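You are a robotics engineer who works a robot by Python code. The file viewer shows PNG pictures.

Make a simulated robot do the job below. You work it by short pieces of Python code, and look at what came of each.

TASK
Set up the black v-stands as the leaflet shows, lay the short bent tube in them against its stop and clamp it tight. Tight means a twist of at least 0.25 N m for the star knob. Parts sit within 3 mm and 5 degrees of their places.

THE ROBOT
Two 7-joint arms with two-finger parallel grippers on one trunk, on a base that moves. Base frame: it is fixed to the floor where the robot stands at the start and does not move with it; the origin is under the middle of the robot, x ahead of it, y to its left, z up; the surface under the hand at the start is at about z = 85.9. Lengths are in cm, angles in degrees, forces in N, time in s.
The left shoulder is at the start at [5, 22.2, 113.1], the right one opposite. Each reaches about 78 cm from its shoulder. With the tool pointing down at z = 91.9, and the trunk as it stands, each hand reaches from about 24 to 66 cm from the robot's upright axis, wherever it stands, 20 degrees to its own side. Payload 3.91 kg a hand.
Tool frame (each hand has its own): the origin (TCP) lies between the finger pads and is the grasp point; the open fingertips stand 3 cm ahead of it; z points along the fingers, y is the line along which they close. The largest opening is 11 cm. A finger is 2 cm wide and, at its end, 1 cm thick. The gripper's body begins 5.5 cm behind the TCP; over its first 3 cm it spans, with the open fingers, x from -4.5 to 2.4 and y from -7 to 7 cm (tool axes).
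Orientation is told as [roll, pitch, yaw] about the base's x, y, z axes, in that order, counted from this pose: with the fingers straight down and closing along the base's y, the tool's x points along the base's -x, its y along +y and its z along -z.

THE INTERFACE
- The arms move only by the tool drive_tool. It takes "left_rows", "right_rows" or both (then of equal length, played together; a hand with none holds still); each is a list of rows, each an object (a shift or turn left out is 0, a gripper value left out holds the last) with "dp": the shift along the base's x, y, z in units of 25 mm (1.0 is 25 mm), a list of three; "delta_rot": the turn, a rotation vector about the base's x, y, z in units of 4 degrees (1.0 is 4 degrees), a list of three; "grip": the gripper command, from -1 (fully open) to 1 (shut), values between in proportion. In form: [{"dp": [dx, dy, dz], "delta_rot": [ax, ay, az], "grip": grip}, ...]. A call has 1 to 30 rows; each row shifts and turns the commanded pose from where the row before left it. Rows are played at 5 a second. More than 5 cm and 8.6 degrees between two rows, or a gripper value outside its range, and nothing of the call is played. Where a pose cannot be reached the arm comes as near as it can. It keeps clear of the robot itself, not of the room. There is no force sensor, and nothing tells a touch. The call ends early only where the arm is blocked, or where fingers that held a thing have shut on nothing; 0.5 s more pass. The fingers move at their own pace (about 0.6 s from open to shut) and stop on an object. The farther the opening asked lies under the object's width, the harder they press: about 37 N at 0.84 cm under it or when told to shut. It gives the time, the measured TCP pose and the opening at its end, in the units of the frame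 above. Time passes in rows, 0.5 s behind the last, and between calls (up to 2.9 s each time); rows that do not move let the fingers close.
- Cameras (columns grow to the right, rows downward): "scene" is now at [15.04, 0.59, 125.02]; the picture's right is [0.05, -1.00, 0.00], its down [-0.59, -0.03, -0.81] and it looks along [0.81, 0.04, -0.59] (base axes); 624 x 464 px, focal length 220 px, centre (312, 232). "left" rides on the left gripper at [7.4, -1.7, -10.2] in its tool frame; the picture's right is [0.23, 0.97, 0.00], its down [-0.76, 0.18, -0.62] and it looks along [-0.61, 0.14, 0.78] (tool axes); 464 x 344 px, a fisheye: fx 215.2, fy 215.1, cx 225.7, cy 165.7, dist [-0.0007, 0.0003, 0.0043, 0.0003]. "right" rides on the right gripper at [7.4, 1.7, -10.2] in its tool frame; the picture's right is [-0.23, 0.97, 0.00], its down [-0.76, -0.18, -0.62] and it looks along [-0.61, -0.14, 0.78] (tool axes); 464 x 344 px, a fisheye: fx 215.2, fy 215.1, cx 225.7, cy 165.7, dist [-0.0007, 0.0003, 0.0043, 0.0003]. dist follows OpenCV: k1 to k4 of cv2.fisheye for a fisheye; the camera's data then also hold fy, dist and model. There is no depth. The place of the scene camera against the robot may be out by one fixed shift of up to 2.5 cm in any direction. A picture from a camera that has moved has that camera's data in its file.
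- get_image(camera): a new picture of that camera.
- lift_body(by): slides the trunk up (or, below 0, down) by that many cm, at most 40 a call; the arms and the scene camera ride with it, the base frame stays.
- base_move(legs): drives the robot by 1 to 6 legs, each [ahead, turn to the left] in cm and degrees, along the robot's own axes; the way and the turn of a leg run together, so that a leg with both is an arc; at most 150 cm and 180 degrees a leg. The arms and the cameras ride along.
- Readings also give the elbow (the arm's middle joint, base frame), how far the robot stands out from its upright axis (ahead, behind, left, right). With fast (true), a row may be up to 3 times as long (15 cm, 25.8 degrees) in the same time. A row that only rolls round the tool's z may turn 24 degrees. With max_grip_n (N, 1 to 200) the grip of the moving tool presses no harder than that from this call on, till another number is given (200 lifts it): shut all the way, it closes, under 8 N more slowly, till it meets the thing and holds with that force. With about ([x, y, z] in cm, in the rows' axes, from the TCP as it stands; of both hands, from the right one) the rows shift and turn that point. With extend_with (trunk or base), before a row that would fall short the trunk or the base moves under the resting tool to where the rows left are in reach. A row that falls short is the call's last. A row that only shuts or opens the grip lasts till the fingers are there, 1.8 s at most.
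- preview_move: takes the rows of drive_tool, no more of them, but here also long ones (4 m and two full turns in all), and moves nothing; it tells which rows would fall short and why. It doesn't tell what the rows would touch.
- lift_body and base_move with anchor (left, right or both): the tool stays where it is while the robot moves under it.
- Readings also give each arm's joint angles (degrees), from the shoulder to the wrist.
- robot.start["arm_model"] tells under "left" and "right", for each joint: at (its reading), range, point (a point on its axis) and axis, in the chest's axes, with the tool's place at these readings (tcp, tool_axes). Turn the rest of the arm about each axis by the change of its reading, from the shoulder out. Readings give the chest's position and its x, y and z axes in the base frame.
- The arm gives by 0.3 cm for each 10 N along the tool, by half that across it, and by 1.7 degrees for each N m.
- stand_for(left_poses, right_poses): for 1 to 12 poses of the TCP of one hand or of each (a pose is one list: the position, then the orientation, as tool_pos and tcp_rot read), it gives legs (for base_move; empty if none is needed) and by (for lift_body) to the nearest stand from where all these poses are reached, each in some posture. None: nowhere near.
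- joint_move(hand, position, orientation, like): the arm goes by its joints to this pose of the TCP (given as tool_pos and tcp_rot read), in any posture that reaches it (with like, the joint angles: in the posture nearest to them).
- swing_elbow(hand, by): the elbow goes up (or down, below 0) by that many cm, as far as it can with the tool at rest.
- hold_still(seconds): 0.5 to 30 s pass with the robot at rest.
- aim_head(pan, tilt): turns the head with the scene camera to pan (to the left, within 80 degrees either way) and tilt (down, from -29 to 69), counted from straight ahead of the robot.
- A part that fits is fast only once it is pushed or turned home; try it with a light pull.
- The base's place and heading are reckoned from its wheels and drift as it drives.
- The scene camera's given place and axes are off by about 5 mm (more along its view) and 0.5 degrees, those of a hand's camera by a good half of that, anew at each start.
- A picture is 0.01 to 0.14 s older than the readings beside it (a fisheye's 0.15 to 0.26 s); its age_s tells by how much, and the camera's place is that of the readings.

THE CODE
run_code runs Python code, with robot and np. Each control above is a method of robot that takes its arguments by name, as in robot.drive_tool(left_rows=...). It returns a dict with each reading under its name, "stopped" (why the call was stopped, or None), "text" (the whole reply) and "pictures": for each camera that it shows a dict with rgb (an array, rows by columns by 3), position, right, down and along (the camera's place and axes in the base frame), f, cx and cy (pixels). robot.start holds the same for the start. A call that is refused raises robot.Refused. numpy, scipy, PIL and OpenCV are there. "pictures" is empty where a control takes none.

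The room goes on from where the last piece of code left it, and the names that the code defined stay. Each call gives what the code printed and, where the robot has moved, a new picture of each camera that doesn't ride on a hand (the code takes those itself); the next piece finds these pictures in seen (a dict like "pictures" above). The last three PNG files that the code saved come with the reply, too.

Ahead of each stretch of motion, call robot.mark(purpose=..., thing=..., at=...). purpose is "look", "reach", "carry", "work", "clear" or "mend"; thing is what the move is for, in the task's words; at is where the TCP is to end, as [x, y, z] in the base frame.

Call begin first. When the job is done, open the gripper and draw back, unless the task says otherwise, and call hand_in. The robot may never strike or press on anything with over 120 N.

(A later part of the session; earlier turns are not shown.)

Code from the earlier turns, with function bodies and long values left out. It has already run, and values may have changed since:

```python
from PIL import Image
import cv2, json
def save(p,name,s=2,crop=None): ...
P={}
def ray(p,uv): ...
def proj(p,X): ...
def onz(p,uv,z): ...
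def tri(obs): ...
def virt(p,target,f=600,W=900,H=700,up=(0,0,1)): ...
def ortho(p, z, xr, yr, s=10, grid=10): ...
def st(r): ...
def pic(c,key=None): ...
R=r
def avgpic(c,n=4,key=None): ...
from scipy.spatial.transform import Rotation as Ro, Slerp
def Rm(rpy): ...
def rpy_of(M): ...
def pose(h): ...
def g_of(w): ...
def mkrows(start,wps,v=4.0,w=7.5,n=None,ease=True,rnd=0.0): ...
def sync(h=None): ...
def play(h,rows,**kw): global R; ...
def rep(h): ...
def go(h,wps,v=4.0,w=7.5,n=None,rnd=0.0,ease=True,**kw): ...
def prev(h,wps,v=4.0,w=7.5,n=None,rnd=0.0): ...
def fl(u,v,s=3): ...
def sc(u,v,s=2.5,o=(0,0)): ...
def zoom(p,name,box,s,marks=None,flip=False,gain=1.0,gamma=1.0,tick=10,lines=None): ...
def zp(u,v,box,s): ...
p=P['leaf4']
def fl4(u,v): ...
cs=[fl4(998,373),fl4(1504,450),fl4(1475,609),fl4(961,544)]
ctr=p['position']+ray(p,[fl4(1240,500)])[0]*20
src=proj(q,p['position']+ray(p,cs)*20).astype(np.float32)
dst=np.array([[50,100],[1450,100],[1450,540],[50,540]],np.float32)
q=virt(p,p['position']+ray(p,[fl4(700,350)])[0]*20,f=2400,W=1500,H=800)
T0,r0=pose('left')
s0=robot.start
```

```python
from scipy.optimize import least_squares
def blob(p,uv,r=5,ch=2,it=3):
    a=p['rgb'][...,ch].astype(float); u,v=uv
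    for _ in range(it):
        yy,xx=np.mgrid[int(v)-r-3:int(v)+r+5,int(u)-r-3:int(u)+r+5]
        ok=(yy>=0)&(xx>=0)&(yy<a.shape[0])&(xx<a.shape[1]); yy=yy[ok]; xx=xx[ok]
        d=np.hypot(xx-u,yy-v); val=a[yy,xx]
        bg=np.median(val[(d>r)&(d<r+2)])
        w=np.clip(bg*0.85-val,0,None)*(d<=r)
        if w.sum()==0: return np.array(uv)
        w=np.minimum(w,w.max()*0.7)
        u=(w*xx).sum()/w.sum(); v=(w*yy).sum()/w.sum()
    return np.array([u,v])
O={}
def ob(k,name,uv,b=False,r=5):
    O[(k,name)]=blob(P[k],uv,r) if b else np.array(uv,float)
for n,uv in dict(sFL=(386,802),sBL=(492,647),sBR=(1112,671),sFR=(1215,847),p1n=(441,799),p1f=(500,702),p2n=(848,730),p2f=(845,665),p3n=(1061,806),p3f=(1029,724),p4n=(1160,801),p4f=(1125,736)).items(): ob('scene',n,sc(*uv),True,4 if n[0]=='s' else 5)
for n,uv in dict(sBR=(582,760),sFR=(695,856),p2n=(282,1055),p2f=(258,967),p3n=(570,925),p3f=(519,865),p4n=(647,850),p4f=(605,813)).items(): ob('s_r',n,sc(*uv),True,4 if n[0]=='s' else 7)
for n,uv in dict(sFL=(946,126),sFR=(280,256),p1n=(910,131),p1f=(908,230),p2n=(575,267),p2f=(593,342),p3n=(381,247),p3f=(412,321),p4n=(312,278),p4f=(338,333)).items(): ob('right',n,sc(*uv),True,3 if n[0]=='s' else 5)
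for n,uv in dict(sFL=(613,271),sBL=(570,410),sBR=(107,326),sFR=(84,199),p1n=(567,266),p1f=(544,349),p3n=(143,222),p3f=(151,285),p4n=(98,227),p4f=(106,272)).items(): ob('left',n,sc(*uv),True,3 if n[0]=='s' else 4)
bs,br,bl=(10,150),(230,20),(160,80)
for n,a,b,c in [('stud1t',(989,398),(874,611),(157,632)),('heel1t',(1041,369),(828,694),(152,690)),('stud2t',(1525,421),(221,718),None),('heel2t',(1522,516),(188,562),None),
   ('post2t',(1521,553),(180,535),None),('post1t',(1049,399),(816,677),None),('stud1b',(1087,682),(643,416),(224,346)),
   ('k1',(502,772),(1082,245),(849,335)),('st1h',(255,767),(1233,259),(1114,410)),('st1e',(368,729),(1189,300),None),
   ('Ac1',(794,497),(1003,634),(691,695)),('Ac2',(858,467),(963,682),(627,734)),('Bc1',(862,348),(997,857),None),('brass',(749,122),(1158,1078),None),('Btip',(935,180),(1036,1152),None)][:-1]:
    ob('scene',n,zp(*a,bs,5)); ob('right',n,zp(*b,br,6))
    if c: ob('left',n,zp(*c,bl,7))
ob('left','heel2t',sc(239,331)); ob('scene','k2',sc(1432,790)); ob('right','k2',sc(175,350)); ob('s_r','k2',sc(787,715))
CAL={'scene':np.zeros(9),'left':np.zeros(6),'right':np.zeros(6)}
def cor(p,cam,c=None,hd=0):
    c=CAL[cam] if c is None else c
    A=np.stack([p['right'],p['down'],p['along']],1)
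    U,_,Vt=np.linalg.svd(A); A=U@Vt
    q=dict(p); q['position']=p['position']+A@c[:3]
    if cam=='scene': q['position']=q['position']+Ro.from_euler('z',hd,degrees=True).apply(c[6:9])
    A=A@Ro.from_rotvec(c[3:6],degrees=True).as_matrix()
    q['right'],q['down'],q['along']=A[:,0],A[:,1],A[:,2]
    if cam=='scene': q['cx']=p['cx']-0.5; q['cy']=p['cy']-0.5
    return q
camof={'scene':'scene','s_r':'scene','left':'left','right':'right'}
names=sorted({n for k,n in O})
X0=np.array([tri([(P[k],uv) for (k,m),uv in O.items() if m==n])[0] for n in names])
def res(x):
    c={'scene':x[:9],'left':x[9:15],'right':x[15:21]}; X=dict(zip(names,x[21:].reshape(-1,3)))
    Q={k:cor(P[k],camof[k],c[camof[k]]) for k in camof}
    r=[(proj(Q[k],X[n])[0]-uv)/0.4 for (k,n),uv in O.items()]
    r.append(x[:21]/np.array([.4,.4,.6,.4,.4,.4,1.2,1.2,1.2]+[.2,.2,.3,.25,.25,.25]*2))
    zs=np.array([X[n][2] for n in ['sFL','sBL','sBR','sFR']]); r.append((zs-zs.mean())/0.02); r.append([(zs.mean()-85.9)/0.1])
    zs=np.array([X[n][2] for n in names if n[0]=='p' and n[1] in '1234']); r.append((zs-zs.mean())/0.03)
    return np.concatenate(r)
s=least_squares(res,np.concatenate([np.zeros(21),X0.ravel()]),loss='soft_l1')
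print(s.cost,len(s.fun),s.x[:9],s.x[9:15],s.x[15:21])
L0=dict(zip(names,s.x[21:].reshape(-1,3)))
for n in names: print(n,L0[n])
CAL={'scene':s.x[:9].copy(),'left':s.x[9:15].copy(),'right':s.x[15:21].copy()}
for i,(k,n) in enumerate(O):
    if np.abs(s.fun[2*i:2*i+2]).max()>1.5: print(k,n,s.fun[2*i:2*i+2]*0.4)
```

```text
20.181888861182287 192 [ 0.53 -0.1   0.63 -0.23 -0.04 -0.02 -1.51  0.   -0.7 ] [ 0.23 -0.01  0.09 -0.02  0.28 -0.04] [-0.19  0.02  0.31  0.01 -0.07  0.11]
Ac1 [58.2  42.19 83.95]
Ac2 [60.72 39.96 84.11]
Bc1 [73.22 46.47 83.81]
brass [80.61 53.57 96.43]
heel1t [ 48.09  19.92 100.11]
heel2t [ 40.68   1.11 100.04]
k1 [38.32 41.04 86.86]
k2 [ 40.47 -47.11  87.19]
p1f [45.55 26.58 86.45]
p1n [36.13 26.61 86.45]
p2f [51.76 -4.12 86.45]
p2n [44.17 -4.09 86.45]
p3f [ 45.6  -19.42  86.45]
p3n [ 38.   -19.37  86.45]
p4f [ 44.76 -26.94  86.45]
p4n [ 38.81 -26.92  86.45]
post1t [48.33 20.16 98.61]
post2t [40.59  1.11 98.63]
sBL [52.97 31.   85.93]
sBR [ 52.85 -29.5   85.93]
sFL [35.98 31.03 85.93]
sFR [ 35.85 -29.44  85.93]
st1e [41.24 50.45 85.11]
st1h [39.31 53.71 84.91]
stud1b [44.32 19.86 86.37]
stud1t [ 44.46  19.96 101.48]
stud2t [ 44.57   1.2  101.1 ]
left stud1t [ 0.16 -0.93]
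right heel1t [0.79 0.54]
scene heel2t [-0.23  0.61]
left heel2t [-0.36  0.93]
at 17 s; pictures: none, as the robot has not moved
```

```python
ps=cor(P['scene'],'scene'); pL=cor(P['left'],'left'); pR=cor(P['right'],'right'); psr=cor(P['s_r'],'scene')
zt=84.2
def S(u,v,z=zt): return onz(ps,[zp(u,v,bs,5)],z)[0]
print('A',S(794,497),S(858,467),onz(pL,[zp(691,695,bl,7),zp(627,734,bl,7),zp(806,838,bl,7)],zt))
print('B',S(862,349),S(1003,353),S(1020,326))
print('C',S(1230,311),S(1335,351),S(1368,326))
print('stop',S(806,296),S(857,290))
print('table edge',onz(ps,[sc(0,848),sc(780,893),sc(1560,942)],zt))
print('legs',onz(ps,[sc(250,1035),sc(610,1065),sc(1170,1110)],0))
print('tube',onz(ps,[sc(513,613),sc(690,616),sc(775,582),sc(885,585),sc(960,622),sc(1057,624)],zt+1.5))
print('strap2',onz(psr,[sc(280,743),sc(372,692),sc(327,717),sc(300,733)],zt+0.8),onz(ps,[sc(880,524),sc(946,512)],zt+0.8))
def hgt(base,uv,p=ps):
    d=ray(p,[uv])[0]; t=np.linalg.norm(base[:2]-p['position'][:2])/np.linalg.norm(d[:2]); return p['position']+t*d
print(hgt(np.array([75,39]),zp(925,185,bs,5)),hgt(np.array([75,15]),zp(1280,195,bs,5)),hgt(np.array([78,20]),zp(1248,158,bs,5)),hgt(np.array([82,52]),zp(785,95,bs,5)))
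Image.fromarray(ortho(ps,zt,(25,100),(-80,85),s=10)).save('a.png')
Image.fromarray(ortho(cor(P['leaf0'],'left'),8,(-50,50),(-150,-40),s=8)).save('b.png')
```

```text
A [57.87 41.87 84.2 ] [60.59 39.73 84.2 ] [[57.94 42.05 84.2 ]
 [60.82 40.   84.2 ]
 [65.62 50.76 84.2 ]]
B [72.54 45.97 84.2 ] [72.57 36.46 84.2 ] [75.9  36.72 84.2 ]
C [78.61 22.93 84.2 ] [73.98 14.73 84.2 ] [77.18 13.04 84.2 ]
stop [79.01 53.56 84.2 ] [80.02 50.39 84.2 ]
table edge [[ 31.93  58.57  84.2 ]
 [ 31.88   1.07  84.2 ]
 [ 31.6  -49.36  84.2 ]]
legs [[ 40.1   96.68   0.  ]
 [ 39.52  30.98   0.  ]
 [ 38.91 -62.92   0.  ]]
tube [[ 58.64  31.66  85.7 ]
 [ 59.17  12.3   85.7 ]
 [ 65.85   3.49  85.7 ]
 [ 65.95  -9.33  85.7 ]
 [ 59.74 -16.67  85.7 ]
 [ 59.97 -26.89  85.7 ]]
strap2 [[ 81.14 -10.33  85.  ]
 [ 83.96 -19.73  85.  ]
 [ 82.48 -14.83  85.  ]
 [ 81.47 -12.13  85.  ]] [[ 81.15 -10.22  85.  ]
 [ 85.09 -20.05  85.  ]]
[74.79 39.33 95.02] [74.44 17.14 95.09] [78.04 19.88 95.84] [82.27 51.65 97.69]
at 17 s; pictures: a.png, b.png
```

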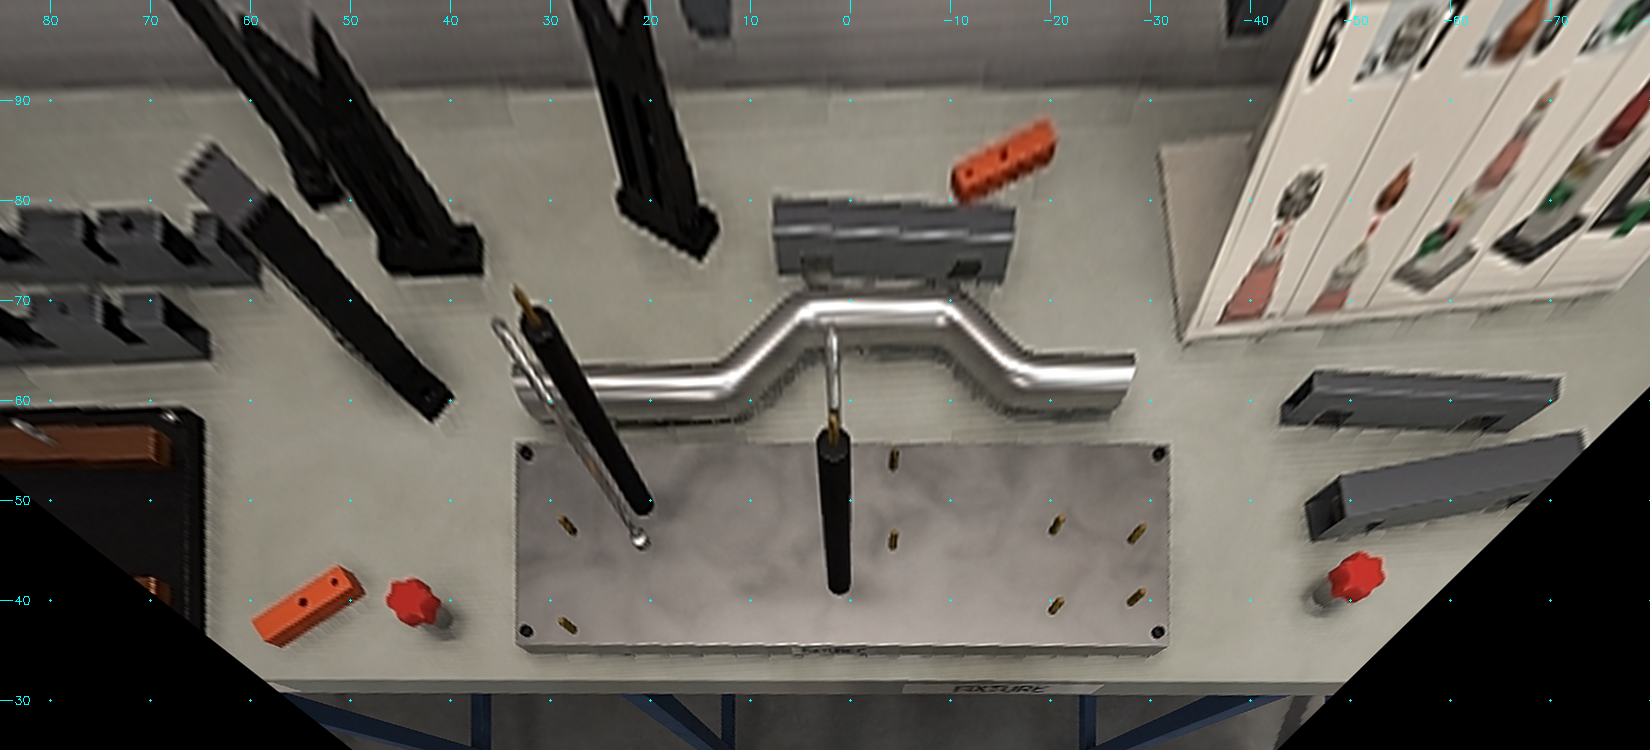

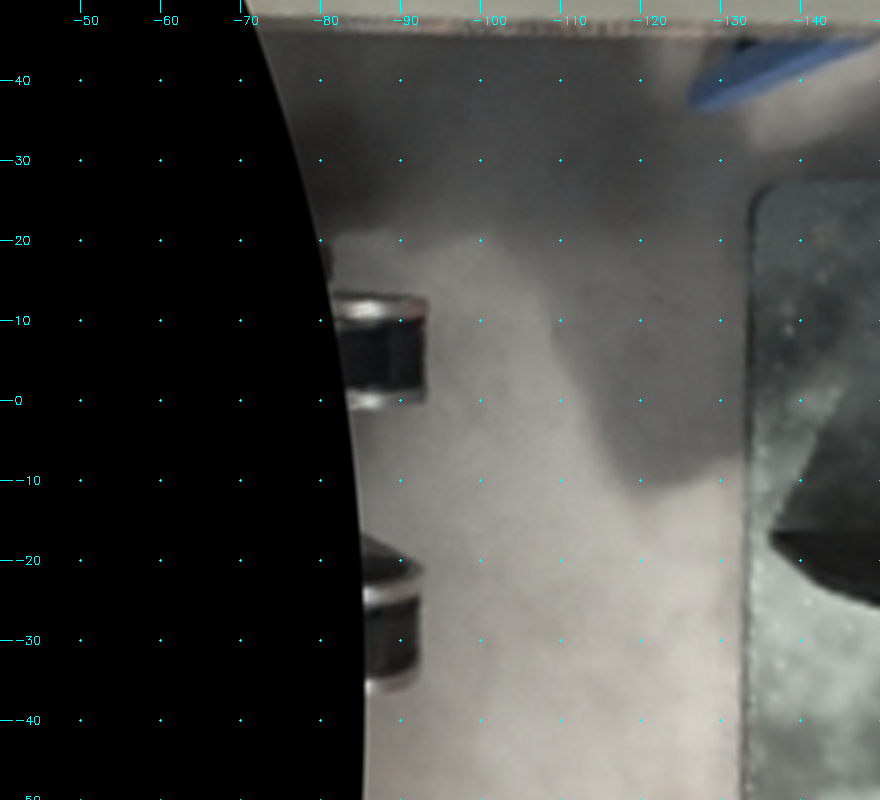

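```python
AM=robot.start['arm_model']
def fk(h,q,full=False):
    m=AM[h]; Rt=np.eye(3); t=np.zeros(3); pts=[]
    for i in range(7):
        a=np.array(m['axis'][i]); a/=np.linalg.norm(a); pt=np.array(m['point'][i])
        pts.append(Rt@pt+t)
        Ri=Ro.from_rotvec(a*np.radians(q[i]-m['at'][i])).as_matrix()
        t=t+Rt@(pt-Ri@pt); Rt=Rt@Ri
    T=Rt@np.array(m['tcp'])+t; M=Rt@np.array(m['tool_axes']).T
    return (T,M,np.array(pts)) if full else (T,M)
def fkw(h,r=None):
    r=r or R; T,M=fk(h,r[h+'_joint angles']); A=np.array(r['chest axes']).T
    return A@T+r['chest position'],rpy_of(A@M)
print(fkw('left'),pose('left'),R['chest position'],R['chest axes'],R['robot x, y, heading'])
print(fkw('right'),pose('right'))
def ik(h,pos,rpy,base,zc=113,q0=None):
    A=Ro.from_euler('z',base[2],degrees=True).as_matrix()
    Tt=A.T@(np.array(pos,float)-[base[0],base[1],zc]); Mt=A.T@Rm(rpy)
    rg=np.array(AM[h]['range']); mid=rg.mean(1); hw=(rg[:,1]-rg[:,0])/2
    if q0 is None: q0=[60,70,-20,90,-70,90,-60] if h=='left' else [60,70,-20,90,-70,90,-90]
    def f(q):
        T,M=fk(h,q); return np.concatenate([T-Tt,Ro.from_matrix(M@Mt.T).as_rotvec(degrees=True)*0.5,0.08*((q-mid)/hw)**3])
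    s=least_squares(f,np.clip(q0,rg[:,0]+1,rg[:,1]-1),bounds=(rg[:,0],rg[:,1]),max_nfev=80)
    return np.round(s.x),round(float(np.linalg.norm(s.fun[:6])),2),A@fk(h,s.x,True)[2][3]+[base[0],base[1],zc]
for b,ls in [((5,10,0),[('A',[63.1,45.3,94],[0,0,50]),('Aup',[63.1,45.3,104],[0,0,50]),('p1',[40.8,26.6,96],[0,0,0])]),
             ((11,8,-28),[('B',[74.3,41.3,94],[0,0,90]),('B-',[74.3,41.3,94],[0,0,-90]),('p2',[48,-4.1,96],[0,0,0]),('C',[77.9,18,94],[0,0,60]),('p3',[41.8,-19.4,96],[0,0,0]),('stop',[83.3,53.1,96],[0,-25,17]),('p4',[41.8,-27,98],[0,-25,0])])]:
    for n,pp,rr in ls: print(b,n,ik('left',pp,rr,b))
```

```text
(array([  64.02, -110.78,   95.96]), array([ -0.34, -35.13,  11.27])) (array([  64.02, -110.7 ,   95.95]), array([ -0.2, -35.2,  11.1])) [-1.23, -74.04, 113.17] [[-0.0183, -0.9998, 0.0], [0.9998, -0.0183, 0.0], [0.0, 0.0, 1.0]] [-1.66, -74.05, -91.4]
(array([  -4.34, -108.03,  118.24]), array([  0.05,  -0.05, -91.04])) (array([  -4.37, -107.9 ,  118.22]), array([  0. ,  -0.1, -91. ]))
(5, 10, 0) A (array([  93.,   38.,  -98.,   50.,  -84.,   87., -118.]), 0.0, array([ 34.51,  49.19, 114.14]))
(5, 10, 0) Aup (array([ 106.,   35., -103.,   45.,  -78.,   96., -121.]), 0.0, array([ 34.57,  47.89, 119.42]))
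(5, 10, 0) p1 (array([ 103.,   49., -101.,  123.,  -83.,   85., -107.]), 0.0, array([ 30.48,  53.46, 117.44]))
(11, 8, -28) B (array([ 87.,  79., -86.,  67., -91.,  91., -74.]), 0.0, array([ 46.05,  47.23, 112.71]))
(11, 8, -28) B- (array([ 121.,   73., -147.,  109., -121.,   67., -172.]), 23.76, array([ 47.25,  45.73, 116.67]))
(11, 8, -28) p2 (array([ 105.,   28., -102.,  110.,  -80.,   80.,  -72.]), 0.0, array([ 54.94,  23.58, 119.41]))
(11, 8, -28) C (array([ 94.,  50., -98.,  61., -85.,  87., -81.]), 0.0, array([ 54.21,  34.45, 114.22]))
(11, 8, -28) p3 (array([ 101.,   -4., -100.,   80.,  -77.,   82.,  -70.]), 0.0, array([ 49.65,   8.16, 118.52]))
(11, 8, -28) stop (array([  73.,   75.,  -62.,   43., -106.,   70., -168.]), 0.0, array([ 47.21,  46.03, 111.23]))
(11, 8, -28) p4 (array([  94.,  -23.,  -90.,   61., -109.,   99.,  -70.]), 0.43, array([ 42.97,   0.91, 114.9 ]))
at 17 s; pictures: none, as the robot has not moved
```

```python
sync()
robot.mark(purpose="clear",thing="leaflet",at=[28,-108,114])
go('left',[([28,-108,114],[0,0,-80],None)])
robot.mark(purpose="reach",thing="wide black v-stand",at=[39,39,114])
R=robot.base_move(legs=[[-88,0],[8,91.4]]); st(R)
R=robot.aim_head(pan=10,tilt=55); sync()
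p=avgpic('scene',2,'s2'); save(p,'a.png',2.5)
p=avgpic('left',4,'l2'); save(p,'b.png',2.5)
p=avgpic('right',4,'r2'); save(p,'c.png',2.5)
```

```text
t 20.1 left [27.54, -108.15, 114.13] [0.3, 0.2, -79.8] open 11.0 err [-0.46 -0.15  0.13] q [-11.1, 125.2, 34.1, 113.2, -50.7, 92.9, -130.6] trunk [-37.3, 10.9]
t 28.6 stopped None
left [39.1, 36.82, 114.1] [0.1, 0.1, 11.5] open 11.0 q [-11.0, 125.0, 34.0, 113.0, -50.7, 92.9, -130.7] elb [15.83, 53.24, 130.48]
right [39.74, 4.88, 118.14] [0.0, -0.1, 0.3] open 10.99 q [110.7, 15.1, -66.6, 94.9, -65.2, 115.2, -90.3] elb [37.7, -21.2, 124.19]
base [5.89, 6.97, 0.2] trunk [-37.3, 10.9] out [39.4, 29.3, 53.4, 34.6] head [54.9, 22.0]
at 30 s; pictures: scene, a.png, b.png, c.png
```

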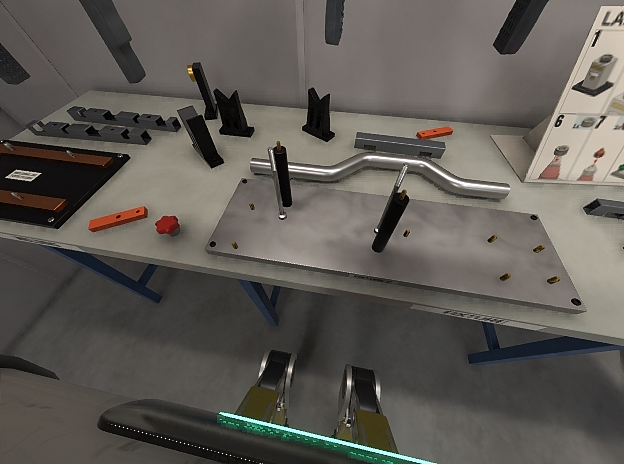

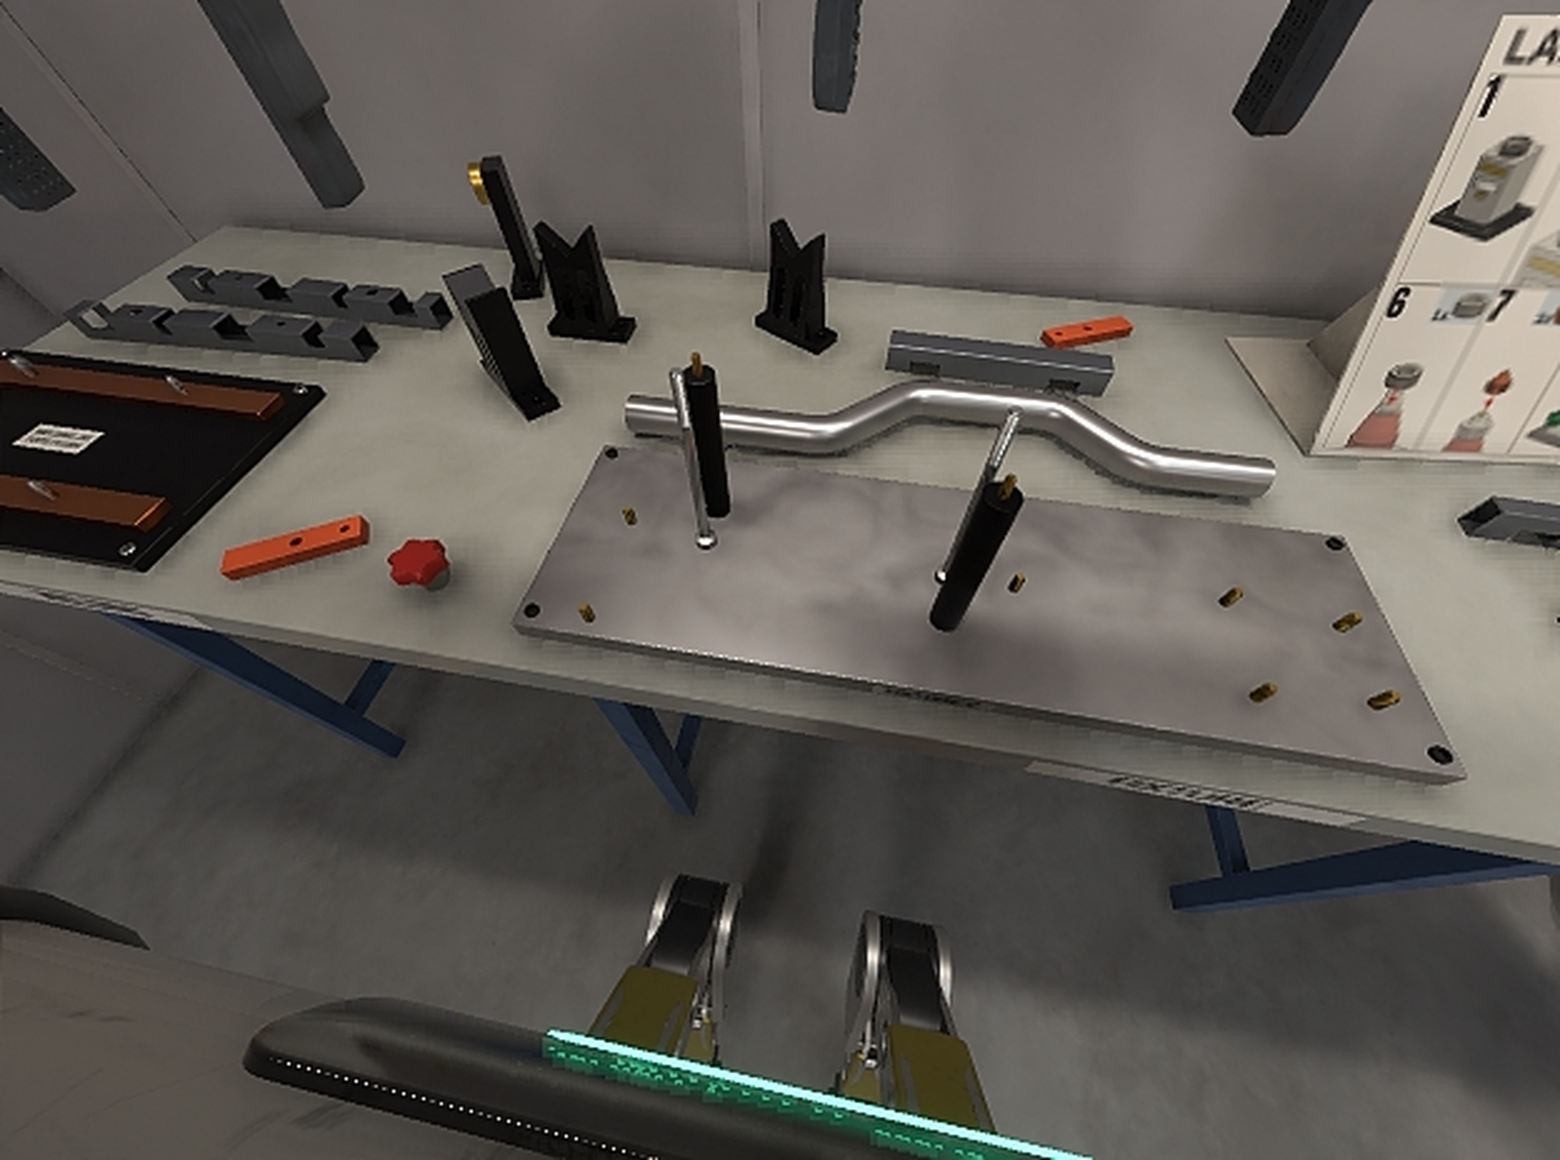

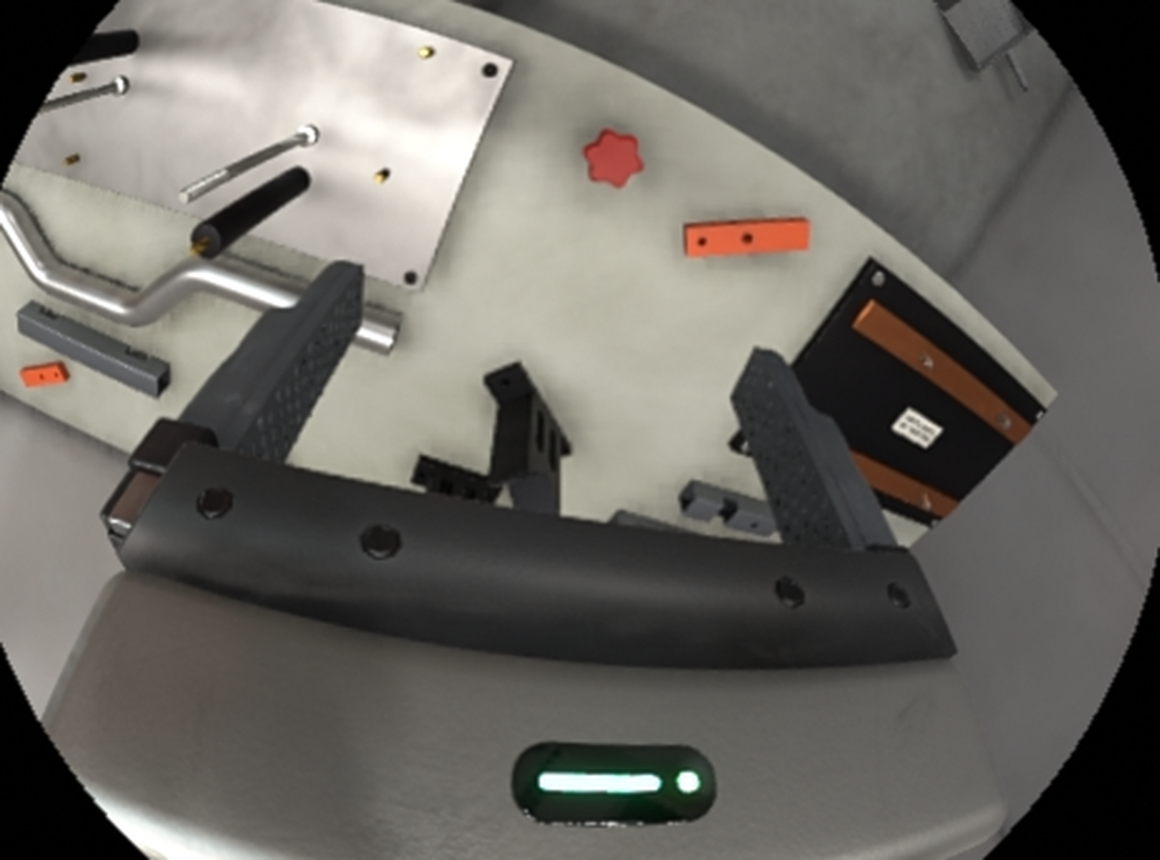

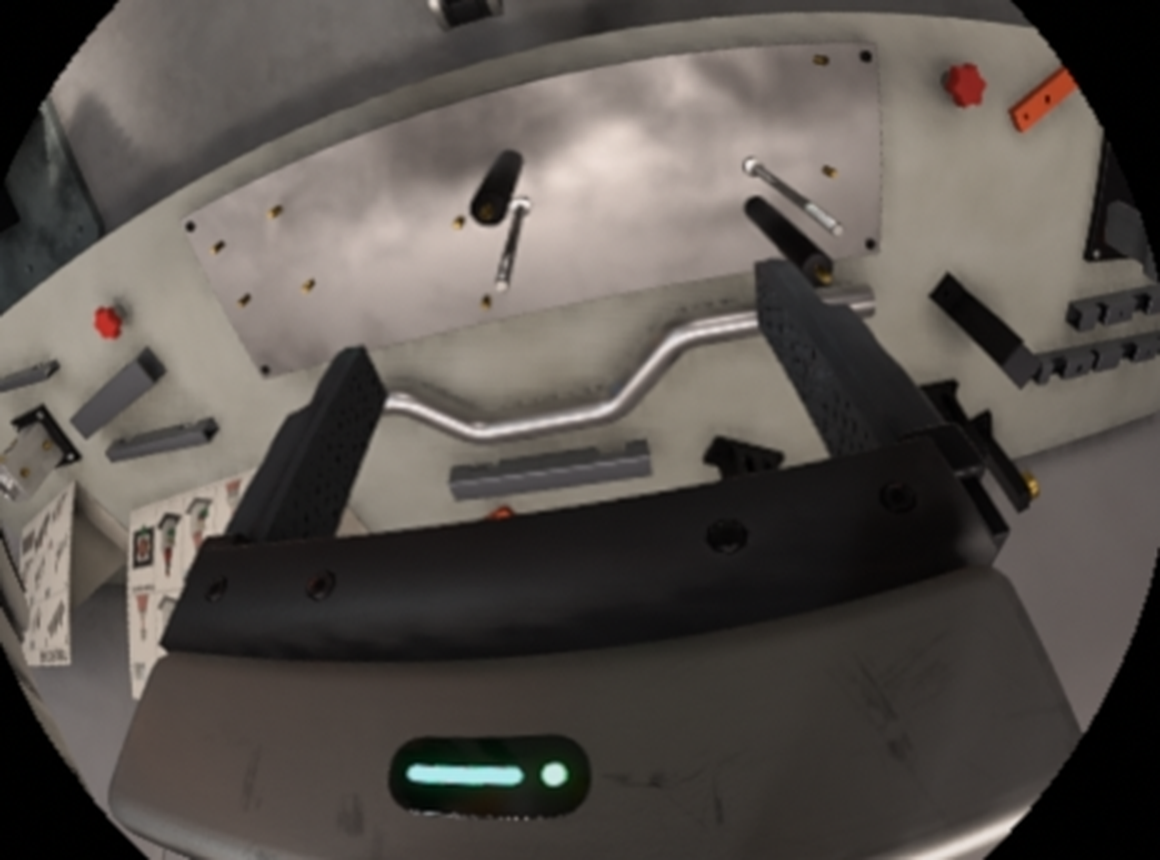

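```python
EP={0:np.zeros(3),1:np.zeros(3)}; epoch=1
IM={k:dict(cam=camof[k],ep=0,hd=0.1,d=np.zeros(6)) for k in camof}
LM={n:v.copy() for n,v in L0.items()}
Cc=np.array([45.,0,0])
def Rz(a):
    a=np.radians(a); return np.array([[np.cos(a),-np.sin(a),0],[np.sin(a),np.cos(a),0],[0,0,1]])
def toW(X,e=None):
    e=EP[epoch] if e is None else e; return (np.array(X,float)-Cc)@Rz(e[2]).T+Cc+[e[0],e[1],0]
def toO(X,e=None):
    e=EP[epoch] if e is None else e; return (np.array(X,float)-Cc-[e[0],e[1],0])@Rz(e[2])+Cc
def camW(k,c=None,e=None,d=None):
    m=IM[k]; q=cor(P[k],m['cam'],c,m['hd']); e=EP[m['ep']] if e is None else e; d=m['d'] if d is None else d
    A=Ro.from_rotvec(d[3:],degrees=True).as_matrix()@Rz(e[2])
    q['position']=toW(q['position'],e)+d[:3]
    for a in ['right','down','along']: q[a]=A@q[a]
    return q
def reg(k,cam):
    IM[k]=dict(cam=cam,ep=epoch,hd=R['robot x, y, heading'][2],d=np.zeros(6),R={a:b for a,b in R.items() if a!='pictures'})
for k,c in [('s2','scene'),('l2','left'),('r2','right')]: reg(k,c)
for n,uv in dict(sFL=(531,610),sBL=(611,453),sBR=(1335,543),sFR=(1440,755),p1n=(587,612),p1f=(629,516),p2n=(1017,582),p3n=(1264,692),p3f=(1231,597),p4n=(1383,700),p4f=(1348,622)).items(): ob('s2',n,sc(*uv),True,{'sFL':4,'sBL':3,'sBR':5,'sFR':6}.get(n,7))
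for n,uv in dict(sFL=(489,70),sBL=(410,277),p1n=(427,51),p1f=(382,176),p2n=(78,77),p2f=(71,159)).items(): ob('l2',n,sc(*uv),True,4 if n in('sFL','sBL','p2n') else 5)
for n,uv in dict(sFL=(866,56),sBL=(870,244),sBR=(265,370),sFR=(190,226),p1n=(821,60),p1f=(830,171),p2n=(458,222),p2f=(486,301),p3n=(275,211),p3f=(308,285),p4n=(218,247),p4f=(244,300)).items(): ob('r2',n,sc(*uv),True,3 if n[0]=='s' else 4)
def BA(verbose=True,free=None):
    cnt={}
    for k,n in O: cnt[n]=cnt.get(n,0)+1
    names=sorted(n for n in cnt if cnt[n]>1)
    for n in names:
        if n not in LM: LM[n]=tri([(camW(k),uv) for (k,m),uv in O.items() if m==n])[0]
    ks=[k for k in IM if any(kk==k and n in names for kk,n in O)]; es=[e for e in EP if e!=0]
    ni={n:i for i,n in enumerate(names)}
    ob_={k:([n for kk,n in O if kk==k and n in ni]) for k in ks}
    idx={k:[ni[n] for n in ob_[k]] for k in ks}; UV={k:np.array([O[(k,n)] for n in ob_[k]]) for k in ks}
    SG={k:np.array([0.25 if n[:2] in('sF','sB') else 0.35 if n[0]=='p' and n[1] in '1234' else 0.6 for n in ob_[k]])[:,None] for k in ks}
    x0=np.concatenate([CAL['scene'],CAL['left'],CAL['right']]+[EP[e] for e in es]+[IM[k]['d'] for k in ks]+[LM[n] for n in names])
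    a=21; b=a+3*len(es); c_=b+6*len(ks)
    cs={'scene':slice(0,9),'left':slice(9,15),'right':slice(15,21)}
    scr=[ni[n] for n in ['sFL','sBL','sBR','sFR']]; pin=[ni['p%d%s'%(i,t)] for i in (1,2,3,4) for t in 'nf']
    def blk(x,j):
        k=ks[j]; m=IM[k]; e=np.zeros(3) if m['ep']==0 else x[a+3*es.index(m['ep']):][:3]
        return ((proj(camW(k,x[cs[m['cam']]],e,x[b+6*j:b+6*j+6]),x[c_:].reshape(-1,3)[idx[k]])-UV[k])/SG[k]).ravel()
    def pri(x):
        X=x[c_:].reshape(-1,3); r=[x[:21]/np.array([.4,.4,.6,.4,.4,.4,1.2,1.2,1.2]+[.2,.2,.3,.25,.25,.25]*2),x[a:b]/5,x[b:c_]/np.tile([.06,.06,.06,.1,.1,.1],len(ks))]
        zs=X[scr,2]; r+= [(zs-zs.mean())/0.01,[(zs.mean()-85.92)/0.1]]; zs=X[pin,2]; r.append((zs-zs.mean())/0.03)
        ey=X[scr[0]]+X[scr[1]]-X[scr[2]]-X[scr[3]]; ey/=np.linalg.norm(ey)
        r.append((X[pin[0::2]+[scr[0],scr[3]]]-X[pin[1::2]+[scr[1],scr[2]]])@ey/0.01)
        for fn in XPRI: r.append(fn({h:x[cs[h]] for h in cs},X,ni))
        return np.concatenate(r)
    def fun(x): return np.concatenate([blk(x,j) for j in range(len(ks))]+[pri(x)])
    def jac(x):
        Js=[]
        for j,k in enumerate(ks):
            m=IM[k]; cols=list(range(21))[cs[m['cam']]]+list(range(b+6*j,b+6*j+6))+[c_+3*i+t for i in idx[k] for t in range(3)]
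            if m['ep']: cols+=[a+3*es.index(m['ep'])+t for t in range(3)]
            f0=blk(x,j); J=np.zeros((len(f0),len(x)))
            for cc in cols:
                y=x.copy(); y[cc]+=1e-5; J[:,cc]=(blk(y,j)-f0)/1e-5
            Js.append(J)
        f0=pri(x); J=np.zeros((len(f0),len(x)))
        for cc in range(len(x)):
            y=x.copy(); y[cc]+=1e-5; J[:,cc]=(pri(y)-f0)/1e-5
        return np.vstack(Js+[J])
    s=least_squares(fun,x0,jac=jac,loss='soft_l1',f_scale=1.5,max_nfev=25,ftol=1e-4); x=s.x
    for h in cs: CAL[h]=x[cs[h]].copy()
    for i,e in enumerate(es): EP[e]=x[a+3*i:a+3*i+3].copy()
    for j,k in enumerate(ks): IM[k]['d']=x[b+6*j:b+6*j+6].copy()
    for n in names: LM[n]=x[c_:].reshape(-1,3)[ni[n]].copy()
    if verbose:
        print('cost',round(s.cost,1),len(s.fun)-len(x),CAL,'EP',EP[epoch],'d',ks[-1],IM[ks[-1]]['d'])
        for j,k in enumerate(ks):
            e=blk(x,j).reshape(-1,2)
            for n,ee,sg in zip(ob_[k],e,SG[k]):
                if np.abs(ee).max()>2.2: print(' out',k,n,ee*sg)
XPRI=[]
import time; t0=time.time(); BA(); print(time.time()-t0)
for n in LM: print(n,LM[n])
for k in IM: print(k,IM[k]['d'])
zoom(camW('l2'),'a.png',(10,0,340,220),5,list(LM.values()),gamma=0.7)
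zoom(camW('s2'),'b.png',(160,50,350,180),8,list(LM.values()),gamma=0.55);
```

```text
cost 23.7 154 {'scene': array([ 0.56, -0.38,  0.58, -0.36, -0.18,  0.03, -1.43, -0.04, -0.96]), 'left': array([ 0.24,  0.  ,  0.19, -0.06,  0.27, -0.02]), 'right': array([-0.24,  0.  ,  0.46,  0.03,  0.07,  0.09])} EP [ 0.62  0.77 -0.29] d r2 [-0.01 -0.02 -0.04 -0.    0.03  0.03]
0.6534178256988525
Ac1 [58.22 42.19 83.99]
Ac2 [60.74 39.96 84.14]
Bc1 [73.36 46.6  83.73]
brass [80.72 53.67 96.39]
heel1t [ 48.2   19.93 100.04]
heel2t [ 40.74   1.11 100.03]
k1 [38.38 41.02 86.91]
k2 [ 40.6  -47.01  87.12]
p1f [45.62 26.62 86.44]
p1n [36.23 26.64 86.44]
p2f [51.83 -4.05 86.45]
p2n [44.24 -4.03 86.44]
p3f [ 45.67 -19.34  86.45]
p3n [ 38.1  -19.32  86.44]
p4f [ 44.84 -26.87  86.45]
p4n [ 38.91 -26.85  86.45]
post1t [48.31 20.08 98.7 ]
post2t [40.6   1.11 98.71]
sBL [53.01 30.98 85.97]
sBR [ 52.88 -29.37  85.97]
sFL [36.05 31.02 85.97]
sFR [ 35.93 -29.33  85.97]
st1e [41.26 50.38 85.21]
st1h [39.33 53.63 85.02]
stud1b [44.39 19.88 86.36]
stud1t [ 44.59  19.98 101.44]
stud2t [ 44.56   1.19 101.17]
scene [-0.   -0.01  0.01 -0.02 -0.02 -0.01]
s_r [-0.01 -0.    0.01 -0.    0.02  0.02]
left [-0.    0.01  0.   -0.02 -0.01  0.02]
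right [ 0.02  0.    0.03  0.02 -0.03 -0.03]
s2 [ 0.01  0.01 -0.01  0.04  0.03 -0.02]
l2 [ 0.    0.01 -0.01  0.04  0.01  0.  ]
r2 [-0.01 -0.02 -0.04 -0.    0.03  0.03]
at 30 s; pictures: a.png, b.png
```

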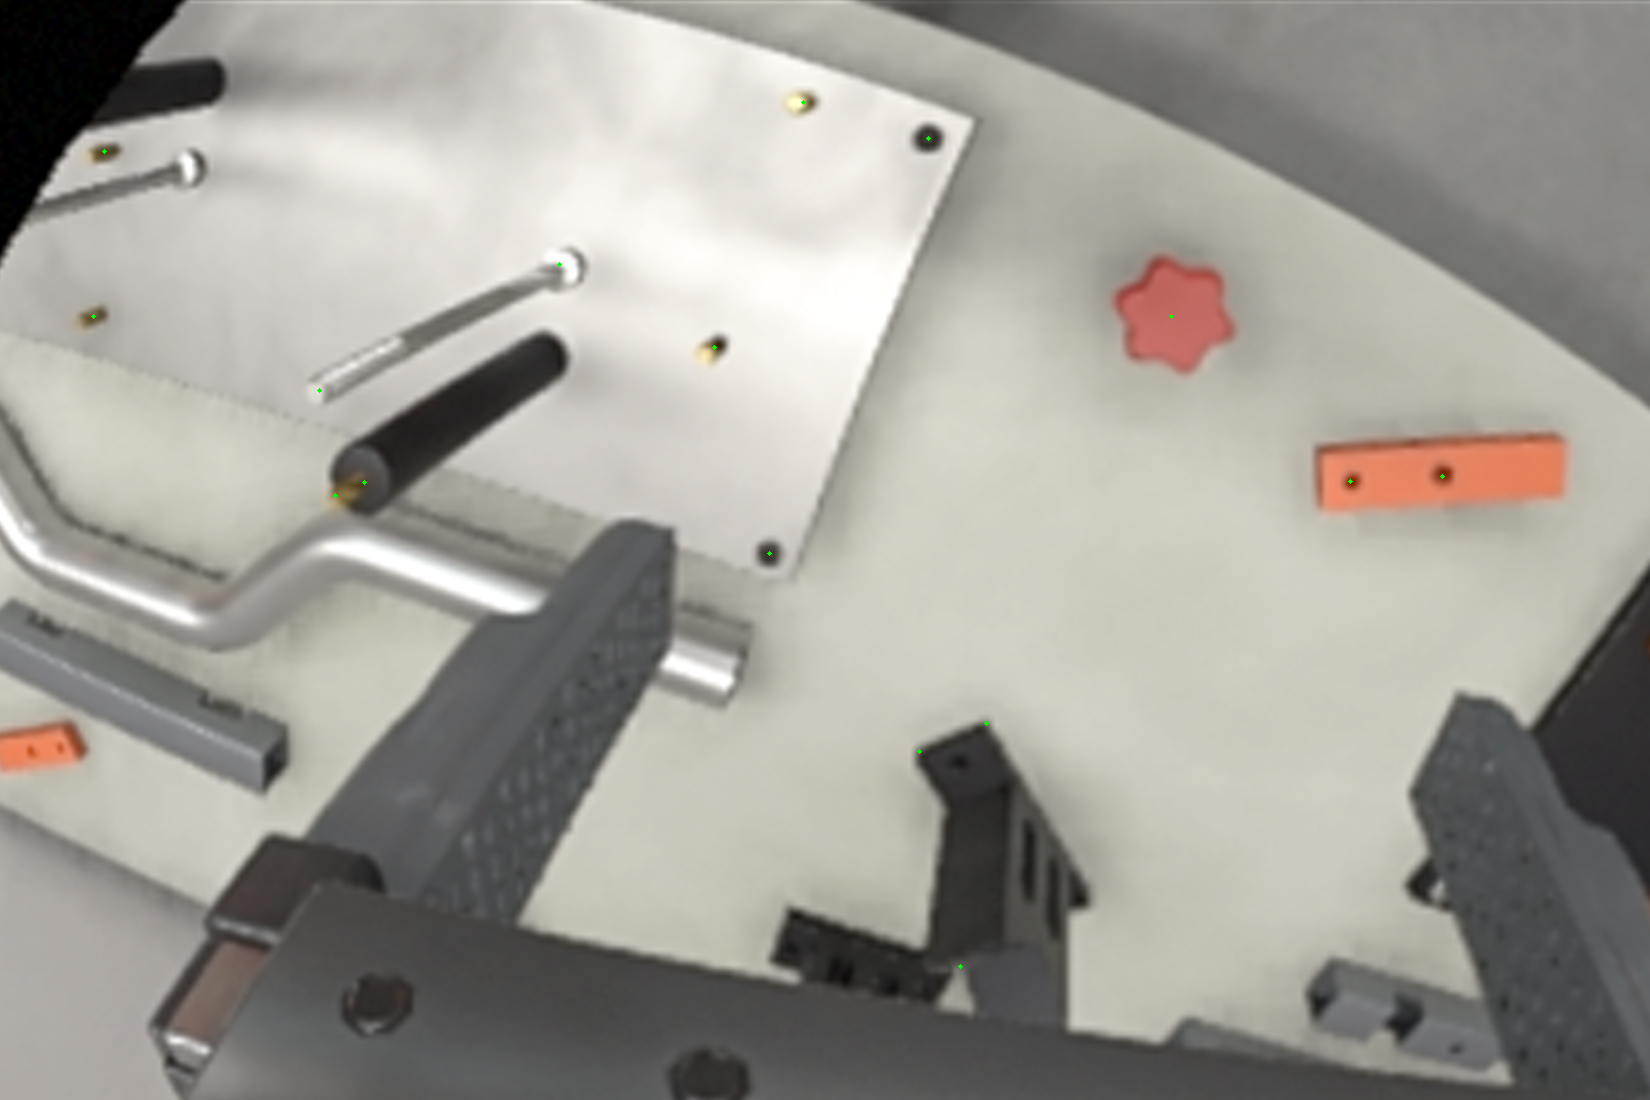

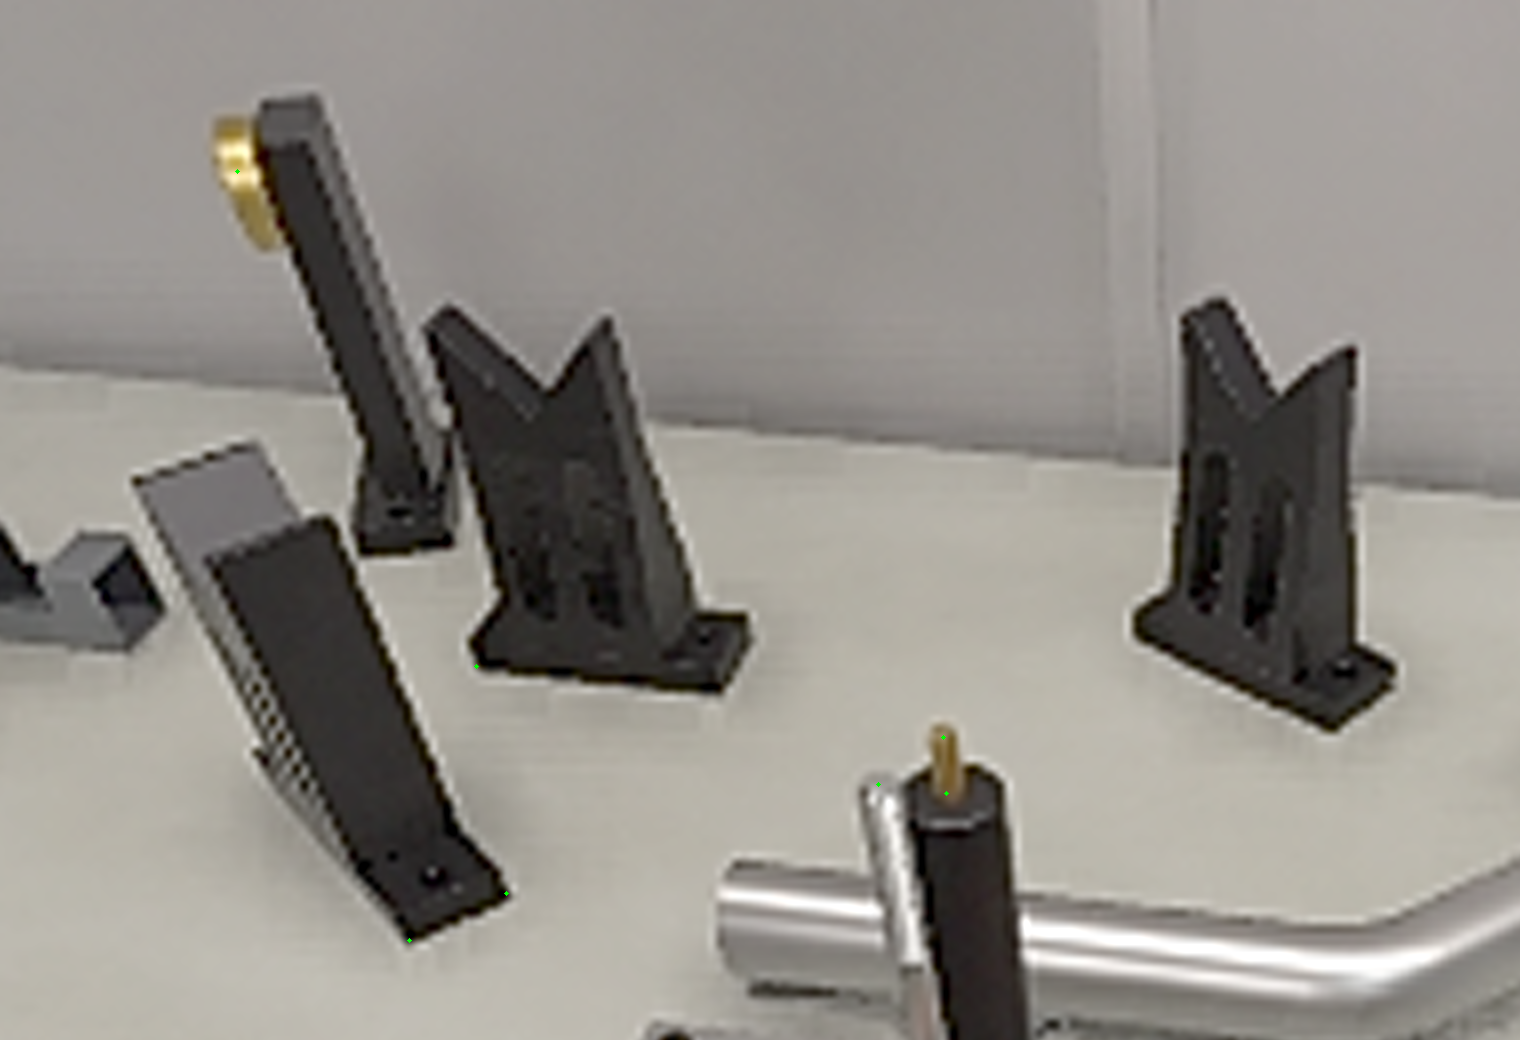

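```python
def tile(p,cs,r=14,s=12,gamma=0.55,marks=None,lines=None,gain=1.0):
    return np.hstack([zoom(p,None,(u-r,v-r,u+r,v+r),s,marks,gamma=gamma,lines=lines,gain=gain) for u,v in cs])
csL=[(85,201),(152,216),(316,237),(359,238)]; csR=[(86,235),(128,233),(290,214),(358,198)]
tL=[(138,110),(138,128),(304,145),(298,160)]; tR=[(140,145),(148,160),(308,110),(306,128)]
Image.fromarray(np.vstack([tile(P['leaf2'],csL),tile(P['leaf2'],tL,gamma=0.7),tile(P['r2'],csR,gamma=0.45),tile(P['right'],tR,gamma=0.7)])).save('a.png')
zoom(P['scene'],'b.png',(255,30,495,200),6,gamma=0.6);
```

```text
at 30 s; pictures: a.png, b.png
```

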